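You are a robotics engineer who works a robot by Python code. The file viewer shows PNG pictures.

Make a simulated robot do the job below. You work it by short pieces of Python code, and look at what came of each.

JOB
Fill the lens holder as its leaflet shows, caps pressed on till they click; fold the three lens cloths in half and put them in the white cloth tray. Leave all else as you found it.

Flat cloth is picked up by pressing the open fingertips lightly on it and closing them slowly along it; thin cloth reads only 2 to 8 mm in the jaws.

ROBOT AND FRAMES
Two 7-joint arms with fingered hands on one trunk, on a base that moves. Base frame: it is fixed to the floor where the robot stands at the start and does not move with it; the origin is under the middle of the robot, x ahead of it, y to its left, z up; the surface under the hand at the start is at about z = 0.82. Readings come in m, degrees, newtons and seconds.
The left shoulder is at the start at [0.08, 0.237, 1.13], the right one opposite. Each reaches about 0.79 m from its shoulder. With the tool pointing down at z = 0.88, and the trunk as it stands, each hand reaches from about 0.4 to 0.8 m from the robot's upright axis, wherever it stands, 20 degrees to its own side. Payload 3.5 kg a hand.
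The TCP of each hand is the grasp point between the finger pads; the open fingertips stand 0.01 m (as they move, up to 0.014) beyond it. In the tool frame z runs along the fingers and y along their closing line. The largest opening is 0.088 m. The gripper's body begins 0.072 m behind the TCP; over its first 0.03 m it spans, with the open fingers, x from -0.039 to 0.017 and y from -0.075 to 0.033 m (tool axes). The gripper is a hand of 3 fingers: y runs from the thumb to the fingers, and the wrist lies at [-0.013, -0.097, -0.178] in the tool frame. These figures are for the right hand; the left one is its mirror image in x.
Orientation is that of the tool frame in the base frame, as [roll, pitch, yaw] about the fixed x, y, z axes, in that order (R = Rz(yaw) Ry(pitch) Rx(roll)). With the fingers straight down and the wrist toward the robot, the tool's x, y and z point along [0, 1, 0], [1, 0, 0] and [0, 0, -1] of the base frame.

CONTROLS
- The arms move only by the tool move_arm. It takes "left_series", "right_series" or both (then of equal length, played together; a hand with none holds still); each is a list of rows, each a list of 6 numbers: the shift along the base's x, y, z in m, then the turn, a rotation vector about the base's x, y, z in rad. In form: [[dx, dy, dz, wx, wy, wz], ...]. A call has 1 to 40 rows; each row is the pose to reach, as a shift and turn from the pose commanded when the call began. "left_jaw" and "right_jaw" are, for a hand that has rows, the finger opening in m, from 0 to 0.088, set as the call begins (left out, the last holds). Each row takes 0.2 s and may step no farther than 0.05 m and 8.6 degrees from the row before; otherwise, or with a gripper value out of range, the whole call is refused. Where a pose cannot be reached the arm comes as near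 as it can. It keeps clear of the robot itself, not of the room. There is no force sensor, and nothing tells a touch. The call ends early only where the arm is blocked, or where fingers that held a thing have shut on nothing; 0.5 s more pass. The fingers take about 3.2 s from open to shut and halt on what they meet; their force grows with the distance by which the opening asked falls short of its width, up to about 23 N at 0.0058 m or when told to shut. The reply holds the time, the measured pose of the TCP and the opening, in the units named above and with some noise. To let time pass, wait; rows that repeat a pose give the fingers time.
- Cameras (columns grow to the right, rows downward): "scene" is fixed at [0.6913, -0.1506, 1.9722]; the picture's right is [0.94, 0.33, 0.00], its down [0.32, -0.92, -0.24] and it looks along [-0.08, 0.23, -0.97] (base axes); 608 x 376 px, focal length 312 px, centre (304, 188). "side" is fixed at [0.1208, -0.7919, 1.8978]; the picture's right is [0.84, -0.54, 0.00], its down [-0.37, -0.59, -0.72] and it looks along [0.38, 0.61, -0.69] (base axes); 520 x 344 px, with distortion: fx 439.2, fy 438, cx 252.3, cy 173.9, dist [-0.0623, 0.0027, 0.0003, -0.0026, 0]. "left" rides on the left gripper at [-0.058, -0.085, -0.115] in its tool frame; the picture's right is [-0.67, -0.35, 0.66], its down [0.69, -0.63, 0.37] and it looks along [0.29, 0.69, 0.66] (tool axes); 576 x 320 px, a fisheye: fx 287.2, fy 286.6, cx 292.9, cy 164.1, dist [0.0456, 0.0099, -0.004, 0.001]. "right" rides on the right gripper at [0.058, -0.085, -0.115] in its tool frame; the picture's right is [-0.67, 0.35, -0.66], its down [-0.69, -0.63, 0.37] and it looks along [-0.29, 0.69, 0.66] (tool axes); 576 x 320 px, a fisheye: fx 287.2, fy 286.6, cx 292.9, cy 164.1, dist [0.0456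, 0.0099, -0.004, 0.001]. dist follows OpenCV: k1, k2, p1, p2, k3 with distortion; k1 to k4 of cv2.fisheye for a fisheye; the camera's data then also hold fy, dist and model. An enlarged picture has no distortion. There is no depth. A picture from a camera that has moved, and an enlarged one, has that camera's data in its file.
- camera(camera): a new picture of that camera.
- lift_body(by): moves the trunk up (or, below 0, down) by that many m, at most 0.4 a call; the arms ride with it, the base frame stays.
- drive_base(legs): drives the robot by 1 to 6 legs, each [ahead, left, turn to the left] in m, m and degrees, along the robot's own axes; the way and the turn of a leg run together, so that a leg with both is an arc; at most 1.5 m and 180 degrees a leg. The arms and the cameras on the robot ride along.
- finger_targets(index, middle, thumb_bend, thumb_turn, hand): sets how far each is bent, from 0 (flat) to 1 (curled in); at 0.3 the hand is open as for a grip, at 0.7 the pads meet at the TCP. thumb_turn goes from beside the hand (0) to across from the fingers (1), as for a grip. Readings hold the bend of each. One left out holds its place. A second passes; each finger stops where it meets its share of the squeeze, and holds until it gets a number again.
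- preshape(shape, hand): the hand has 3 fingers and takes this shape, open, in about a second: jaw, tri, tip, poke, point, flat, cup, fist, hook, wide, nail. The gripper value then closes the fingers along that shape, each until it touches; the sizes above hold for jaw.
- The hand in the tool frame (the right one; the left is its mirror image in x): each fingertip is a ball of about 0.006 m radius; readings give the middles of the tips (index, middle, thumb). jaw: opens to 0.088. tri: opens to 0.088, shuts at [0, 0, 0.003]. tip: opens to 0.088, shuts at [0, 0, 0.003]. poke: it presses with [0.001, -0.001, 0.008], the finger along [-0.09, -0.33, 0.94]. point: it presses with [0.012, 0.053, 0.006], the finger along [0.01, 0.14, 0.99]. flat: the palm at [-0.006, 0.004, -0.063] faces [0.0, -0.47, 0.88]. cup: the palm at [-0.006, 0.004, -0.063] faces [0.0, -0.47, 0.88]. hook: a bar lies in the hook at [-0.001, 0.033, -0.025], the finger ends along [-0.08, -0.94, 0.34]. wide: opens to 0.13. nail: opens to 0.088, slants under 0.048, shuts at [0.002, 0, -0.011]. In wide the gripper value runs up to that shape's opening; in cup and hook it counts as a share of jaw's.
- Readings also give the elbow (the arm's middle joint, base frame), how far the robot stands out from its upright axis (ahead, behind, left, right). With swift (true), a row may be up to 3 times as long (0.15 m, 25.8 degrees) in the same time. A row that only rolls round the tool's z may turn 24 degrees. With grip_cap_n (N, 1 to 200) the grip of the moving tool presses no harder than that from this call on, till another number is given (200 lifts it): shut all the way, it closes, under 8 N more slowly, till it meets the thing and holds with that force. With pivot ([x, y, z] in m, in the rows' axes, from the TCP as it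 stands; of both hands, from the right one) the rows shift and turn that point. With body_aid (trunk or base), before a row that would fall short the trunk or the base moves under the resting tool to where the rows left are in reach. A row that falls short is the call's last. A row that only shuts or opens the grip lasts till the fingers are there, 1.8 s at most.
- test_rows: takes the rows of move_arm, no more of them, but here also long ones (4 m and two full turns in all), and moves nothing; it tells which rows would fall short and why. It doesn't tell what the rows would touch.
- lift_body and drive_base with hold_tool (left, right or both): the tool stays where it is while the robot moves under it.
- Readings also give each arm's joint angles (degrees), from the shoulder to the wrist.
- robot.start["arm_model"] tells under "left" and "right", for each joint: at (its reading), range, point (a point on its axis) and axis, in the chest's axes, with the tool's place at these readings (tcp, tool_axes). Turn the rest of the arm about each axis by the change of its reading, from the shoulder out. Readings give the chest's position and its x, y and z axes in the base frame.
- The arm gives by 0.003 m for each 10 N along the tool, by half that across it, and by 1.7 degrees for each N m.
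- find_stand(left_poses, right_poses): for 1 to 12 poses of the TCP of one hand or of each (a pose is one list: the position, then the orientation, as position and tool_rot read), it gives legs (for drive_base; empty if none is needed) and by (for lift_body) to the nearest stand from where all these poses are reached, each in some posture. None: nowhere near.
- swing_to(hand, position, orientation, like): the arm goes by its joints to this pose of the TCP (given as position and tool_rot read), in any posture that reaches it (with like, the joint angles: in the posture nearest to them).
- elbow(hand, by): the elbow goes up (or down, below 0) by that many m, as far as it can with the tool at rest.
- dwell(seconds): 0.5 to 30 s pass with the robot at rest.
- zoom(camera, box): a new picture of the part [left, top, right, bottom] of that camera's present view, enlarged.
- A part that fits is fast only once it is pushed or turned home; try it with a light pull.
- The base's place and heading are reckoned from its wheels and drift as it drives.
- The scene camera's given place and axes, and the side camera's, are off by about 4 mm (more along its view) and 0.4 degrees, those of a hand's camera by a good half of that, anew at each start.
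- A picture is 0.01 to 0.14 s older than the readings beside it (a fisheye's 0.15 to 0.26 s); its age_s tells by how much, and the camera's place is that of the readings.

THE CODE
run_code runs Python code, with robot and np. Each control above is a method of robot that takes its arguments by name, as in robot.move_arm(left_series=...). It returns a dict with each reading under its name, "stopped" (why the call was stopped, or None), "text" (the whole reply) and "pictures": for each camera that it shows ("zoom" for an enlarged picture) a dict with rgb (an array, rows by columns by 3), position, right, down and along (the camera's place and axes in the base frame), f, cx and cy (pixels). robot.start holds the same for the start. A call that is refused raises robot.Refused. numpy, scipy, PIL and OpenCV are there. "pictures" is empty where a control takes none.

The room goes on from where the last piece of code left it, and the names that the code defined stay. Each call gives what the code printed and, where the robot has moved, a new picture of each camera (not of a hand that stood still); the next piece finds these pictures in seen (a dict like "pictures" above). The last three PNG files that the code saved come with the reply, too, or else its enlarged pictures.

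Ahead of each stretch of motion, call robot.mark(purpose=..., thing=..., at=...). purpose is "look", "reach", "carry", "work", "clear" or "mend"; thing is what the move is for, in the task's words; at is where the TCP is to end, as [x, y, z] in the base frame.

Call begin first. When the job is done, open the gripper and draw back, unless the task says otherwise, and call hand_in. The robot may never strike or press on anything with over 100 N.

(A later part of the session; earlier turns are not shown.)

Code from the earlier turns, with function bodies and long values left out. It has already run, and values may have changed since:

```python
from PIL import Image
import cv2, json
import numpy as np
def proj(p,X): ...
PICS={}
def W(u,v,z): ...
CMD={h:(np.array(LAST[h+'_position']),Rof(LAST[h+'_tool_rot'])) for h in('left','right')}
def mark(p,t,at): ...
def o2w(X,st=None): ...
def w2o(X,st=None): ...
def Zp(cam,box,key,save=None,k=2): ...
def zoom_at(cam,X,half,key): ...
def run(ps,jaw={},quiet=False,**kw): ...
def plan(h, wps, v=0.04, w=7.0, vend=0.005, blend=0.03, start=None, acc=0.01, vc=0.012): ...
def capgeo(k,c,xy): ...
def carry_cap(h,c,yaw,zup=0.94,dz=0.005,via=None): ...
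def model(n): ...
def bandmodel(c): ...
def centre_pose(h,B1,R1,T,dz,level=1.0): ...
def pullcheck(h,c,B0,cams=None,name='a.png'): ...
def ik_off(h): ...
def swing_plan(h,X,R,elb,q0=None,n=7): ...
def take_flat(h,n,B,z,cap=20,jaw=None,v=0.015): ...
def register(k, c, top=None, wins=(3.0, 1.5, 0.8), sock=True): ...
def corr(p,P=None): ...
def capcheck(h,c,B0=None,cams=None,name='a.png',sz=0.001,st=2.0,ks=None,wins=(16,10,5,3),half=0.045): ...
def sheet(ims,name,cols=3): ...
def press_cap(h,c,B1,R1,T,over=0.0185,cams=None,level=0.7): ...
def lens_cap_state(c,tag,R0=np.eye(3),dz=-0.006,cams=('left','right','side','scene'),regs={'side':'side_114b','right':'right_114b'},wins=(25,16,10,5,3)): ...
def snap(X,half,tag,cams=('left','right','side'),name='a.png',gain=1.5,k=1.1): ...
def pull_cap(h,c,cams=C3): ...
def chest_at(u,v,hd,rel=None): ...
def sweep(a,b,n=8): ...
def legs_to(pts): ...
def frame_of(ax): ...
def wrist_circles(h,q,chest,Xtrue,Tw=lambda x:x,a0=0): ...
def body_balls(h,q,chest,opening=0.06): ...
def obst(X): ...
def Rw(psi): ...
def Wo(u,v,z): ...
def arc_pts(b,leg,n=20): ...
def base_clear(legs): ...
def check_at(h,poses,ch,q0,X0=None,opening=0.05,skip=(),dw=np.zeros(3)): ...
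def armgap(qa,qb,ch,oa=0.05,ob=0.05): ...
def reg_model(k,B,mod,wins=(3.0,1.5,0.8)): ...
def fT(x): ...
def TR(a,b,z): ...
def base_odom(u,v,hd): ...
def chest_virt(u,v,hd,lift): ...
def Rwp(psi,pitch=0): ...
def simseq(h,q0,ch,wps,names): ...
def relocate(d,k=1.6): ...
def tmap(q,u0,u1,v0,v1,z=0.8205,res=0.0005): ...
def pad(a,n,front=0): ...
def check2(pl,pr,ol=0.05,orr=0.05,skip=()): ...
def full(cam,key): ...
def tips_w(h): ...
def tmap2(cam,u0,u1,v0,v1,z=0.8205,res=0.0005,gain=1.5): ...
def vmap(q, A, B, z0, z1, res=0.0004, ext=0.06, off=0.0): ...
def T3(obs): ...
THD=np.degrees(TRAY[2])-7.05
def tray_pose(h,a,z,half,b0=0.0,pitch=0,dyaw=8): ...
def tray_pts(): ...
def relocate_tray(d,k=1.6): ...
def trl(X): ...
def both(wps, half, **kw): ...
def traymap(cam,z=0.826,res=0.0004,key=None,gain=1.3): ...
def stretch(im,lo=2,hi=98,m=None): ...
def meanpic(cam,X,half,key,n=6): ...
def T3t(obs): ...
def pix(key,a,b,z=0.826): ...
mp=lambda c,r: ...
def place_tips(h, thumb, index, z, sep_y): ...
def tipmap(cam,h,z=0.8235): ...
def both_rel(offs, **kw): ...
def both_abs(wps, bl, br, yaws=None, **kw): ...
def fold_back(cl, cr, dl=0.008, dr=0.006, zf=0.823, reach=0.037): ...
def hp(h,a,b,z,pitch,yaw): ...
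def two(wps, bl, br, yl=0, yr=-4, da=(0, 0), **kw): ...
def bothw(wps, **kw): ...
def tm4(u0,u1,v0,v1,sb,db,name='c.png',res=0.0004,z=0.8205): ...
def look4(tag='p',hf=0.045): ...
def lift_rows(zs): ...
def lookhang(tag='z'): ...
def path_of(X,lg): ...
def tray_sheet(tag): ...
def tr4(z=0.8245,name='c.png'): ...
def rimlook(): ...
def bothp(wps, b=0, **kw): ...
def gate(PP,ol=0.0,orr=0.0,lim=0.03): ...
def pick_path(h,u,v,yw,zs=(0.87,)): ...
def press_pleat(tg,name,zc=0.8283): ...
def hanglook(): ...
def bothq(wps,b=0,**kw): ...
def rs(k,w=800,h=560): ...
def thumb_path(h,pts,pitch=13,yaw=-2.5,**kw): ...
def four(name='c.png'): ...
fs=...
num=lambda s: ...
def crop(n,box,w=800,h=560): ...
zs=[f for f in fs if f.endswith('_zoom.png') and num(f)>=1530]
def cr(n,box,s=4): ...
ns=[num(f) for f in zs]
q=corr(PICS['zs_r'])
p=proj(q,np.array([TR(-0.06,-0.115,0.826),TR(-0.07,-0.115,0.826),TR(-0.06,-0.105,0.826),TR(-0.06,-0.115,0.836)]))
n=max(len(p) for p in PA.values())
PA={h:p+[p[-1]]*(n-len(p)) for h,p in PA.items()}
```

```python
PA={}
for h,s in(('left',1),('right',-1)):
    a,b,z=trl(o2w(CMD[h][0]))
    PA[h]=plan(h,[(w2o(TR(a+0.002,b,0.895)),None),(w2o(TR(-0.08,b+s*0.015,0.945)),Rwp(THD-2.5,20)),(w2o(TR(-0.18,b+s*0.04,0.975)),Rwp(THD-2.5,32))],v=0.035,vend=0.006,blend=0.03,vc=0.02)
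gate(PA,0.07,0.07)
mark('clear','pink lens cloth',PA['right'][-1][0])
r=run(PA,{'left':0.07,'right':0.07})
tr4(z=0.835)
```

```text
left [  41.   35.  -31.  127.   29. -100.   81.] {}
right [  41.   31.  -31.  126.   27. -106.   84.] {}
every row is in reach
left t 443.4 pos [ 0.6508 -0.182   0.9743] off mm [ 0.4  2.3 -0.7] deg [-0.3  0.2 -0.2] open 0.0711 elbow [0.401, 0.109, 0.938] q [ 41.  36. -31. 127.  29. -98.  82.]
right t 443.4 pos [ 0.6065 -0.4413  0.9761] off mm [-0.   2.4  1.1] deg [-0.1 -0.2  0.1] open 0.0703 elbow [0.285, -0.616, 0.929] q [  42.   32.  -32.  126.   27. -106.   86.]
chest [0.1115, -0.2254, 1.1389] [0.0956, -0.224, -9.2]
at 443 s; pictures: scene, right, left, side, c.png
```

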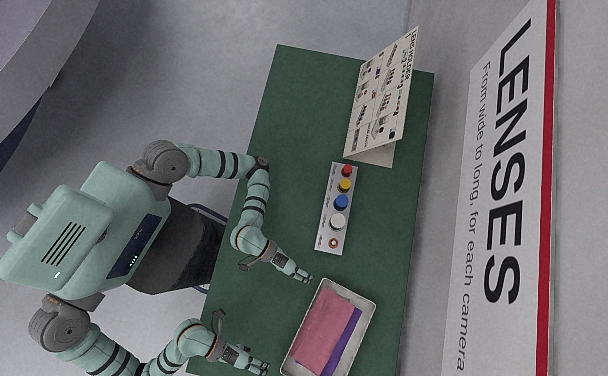

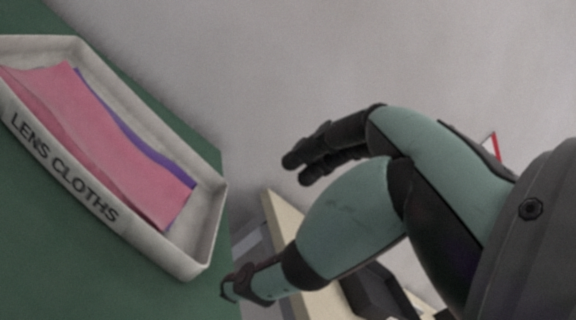

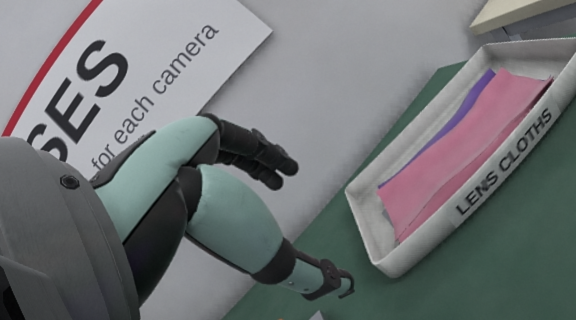

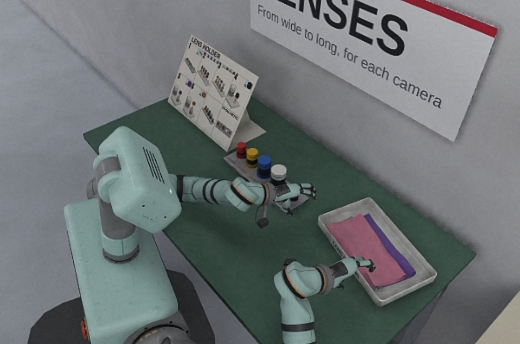

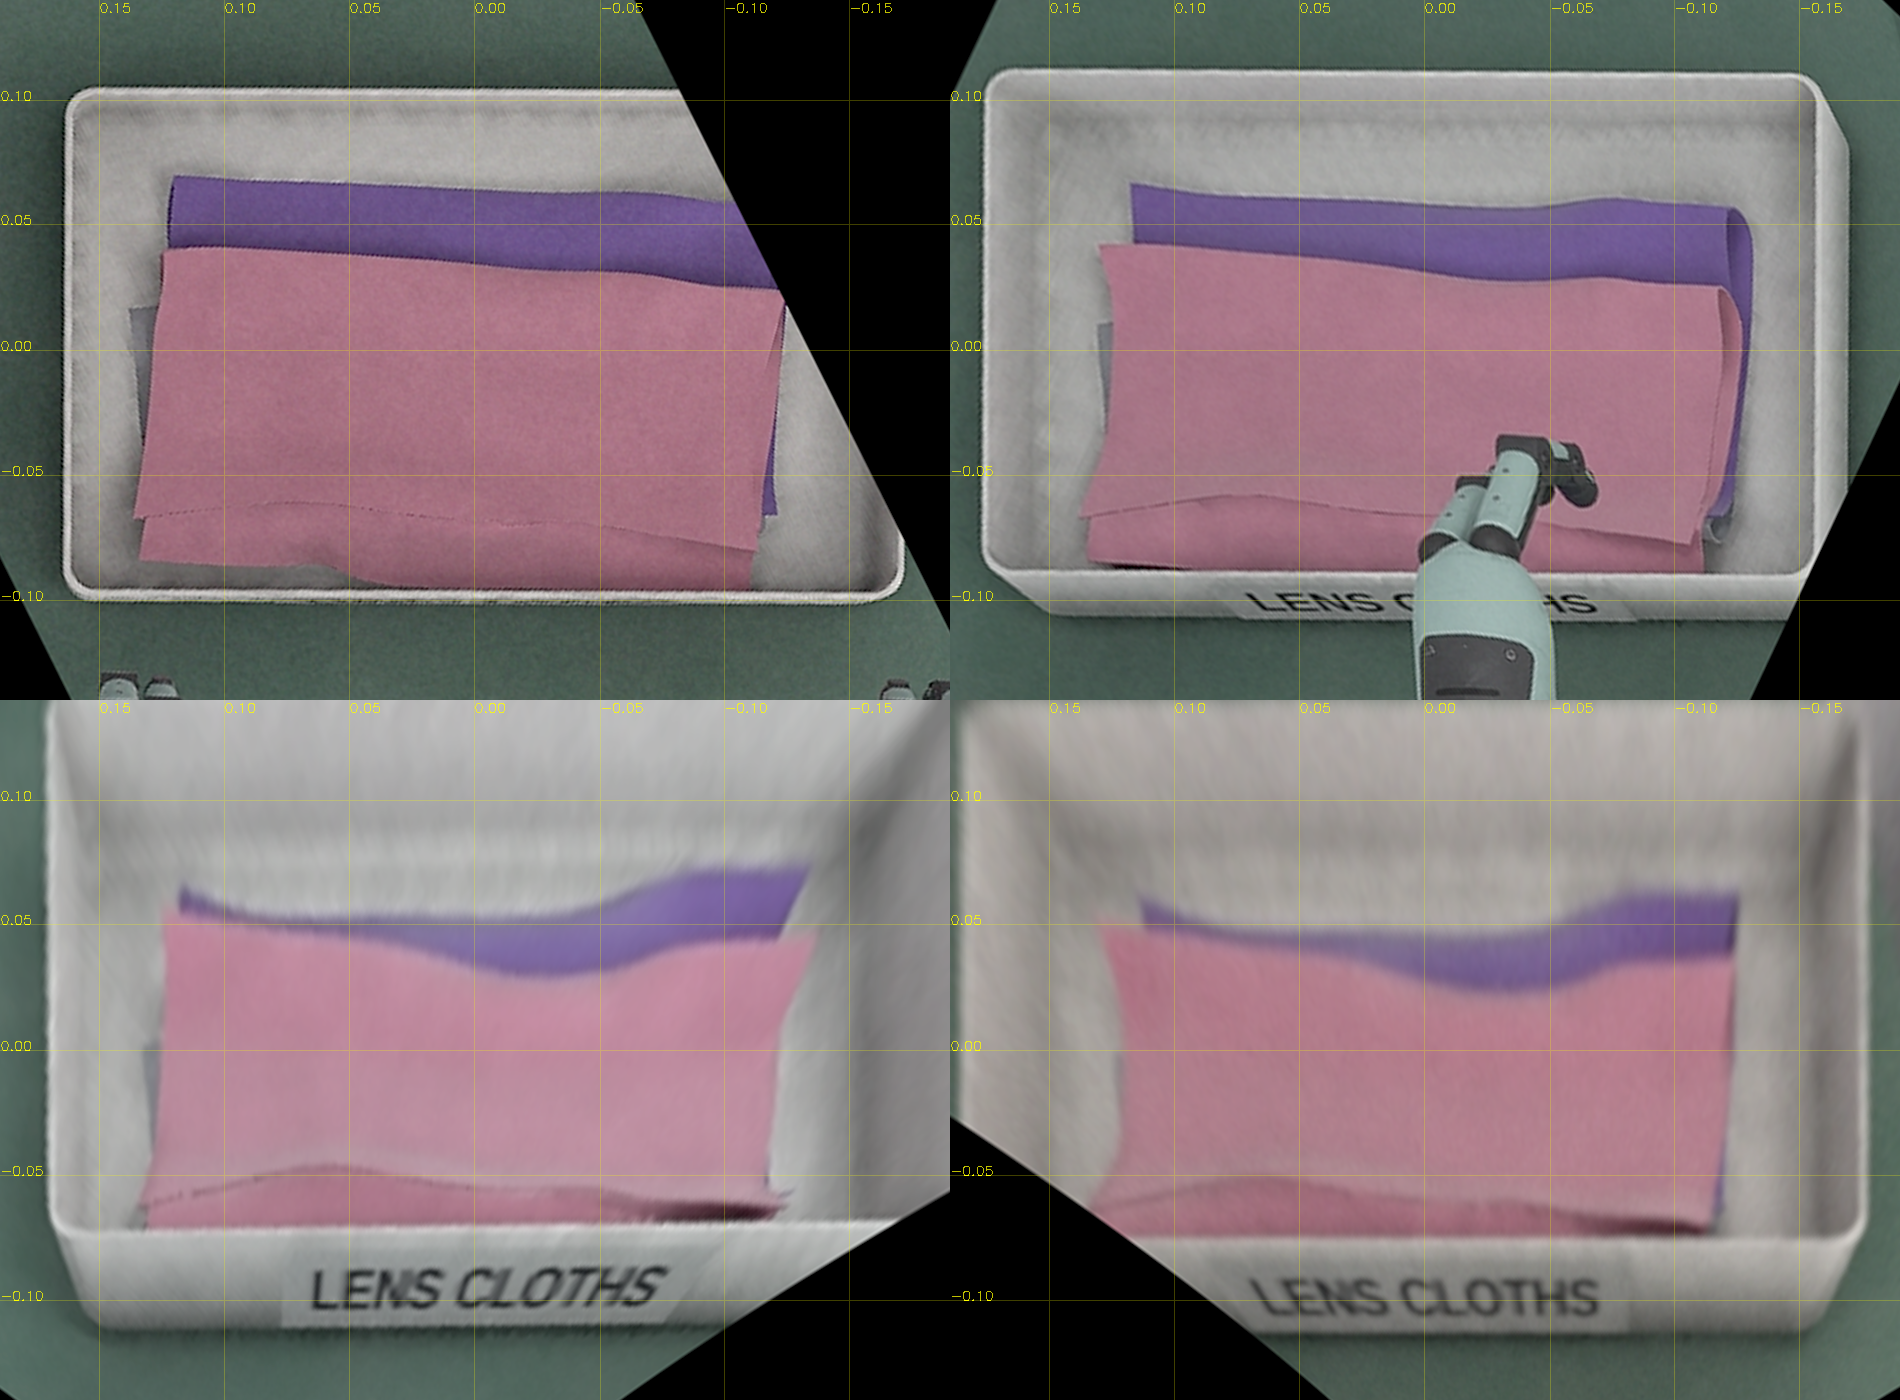

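```python
zoom_at('side',W(0.75,0.02,0.86),0.19,'f1'); zoom_at('scene',W(0.75,0.02,0.85),0.2,'f2')
Zp('side',[160,30,270,155],'f3')
cv=np.zeros((1100,1600,3),np.uint8)
def put(im,x,y,w,h):
    s=min(w/im.shape[1],h/im.shape[0]); im=cv2.resize(im,None,fx=s,fy=s,interpolation=cv2.INTER_CUBIC)[:h,:w]; cv[y:y+im.shape[0],x:x+im.shape[1]]=(255*(im/255.)**(1/1.2)).astype(np.uint8)
put(PICS['f1']['rgb'],0,0,800,540); put(PICS['f2']['rgb'],800,0,800,540)
put(np.array(Image.open('leaf_side.png').convert('RGB')),0,550,800,550); put(PICS['f3']['rgb'],800,550,800,550)
Image.fromarray(cv).save('c.png')
cv=np.zeros((1040,1600,3),np.uint8)
put(robot.start['pictures']['scene']['rgb'],0,0,800,500); put(robot.camera(camera='scene')['pictures']['scene']['rgb'],800,0,800,500)
put(robot.start['pictures']['side']['rgb'],0,505,800,530); put(robot.camera(camera='side')['pictures']['side']['rgb'],800,505,800,530)
Image.fromarray(cv).save('d.png')
```

```text
at 443 s; pictures: c.png, d.png
```

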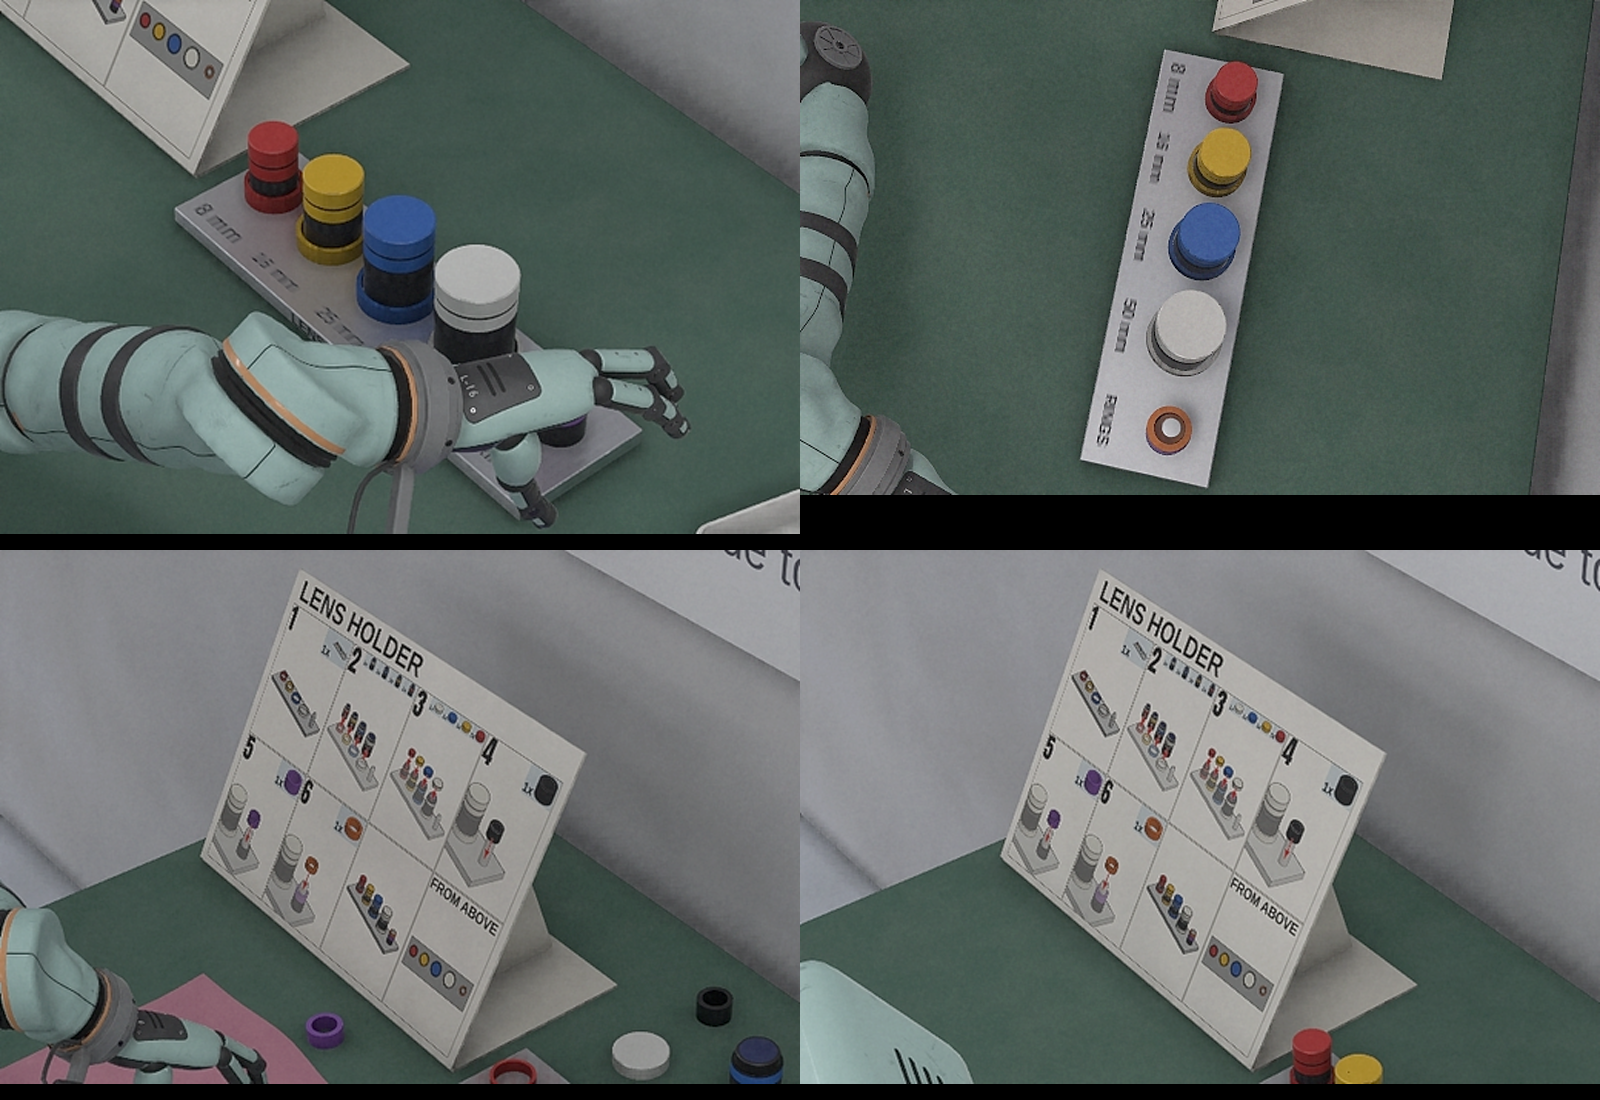

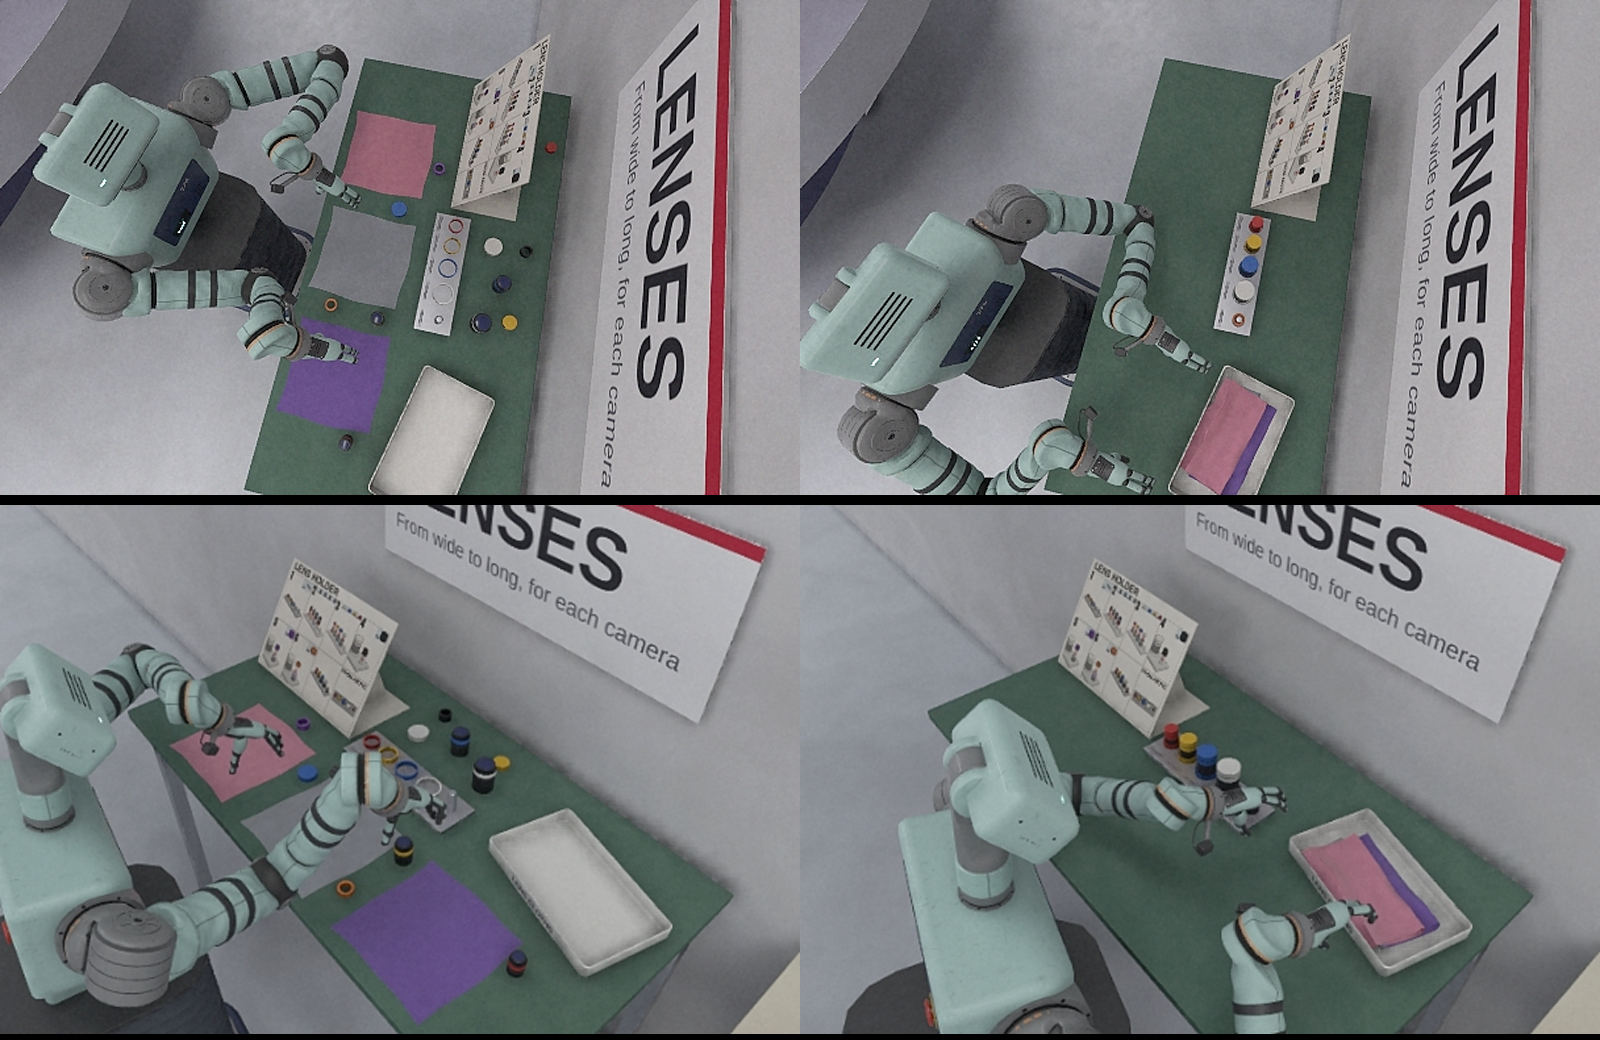

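Request:
hand_in()

```text
Handed in.
```

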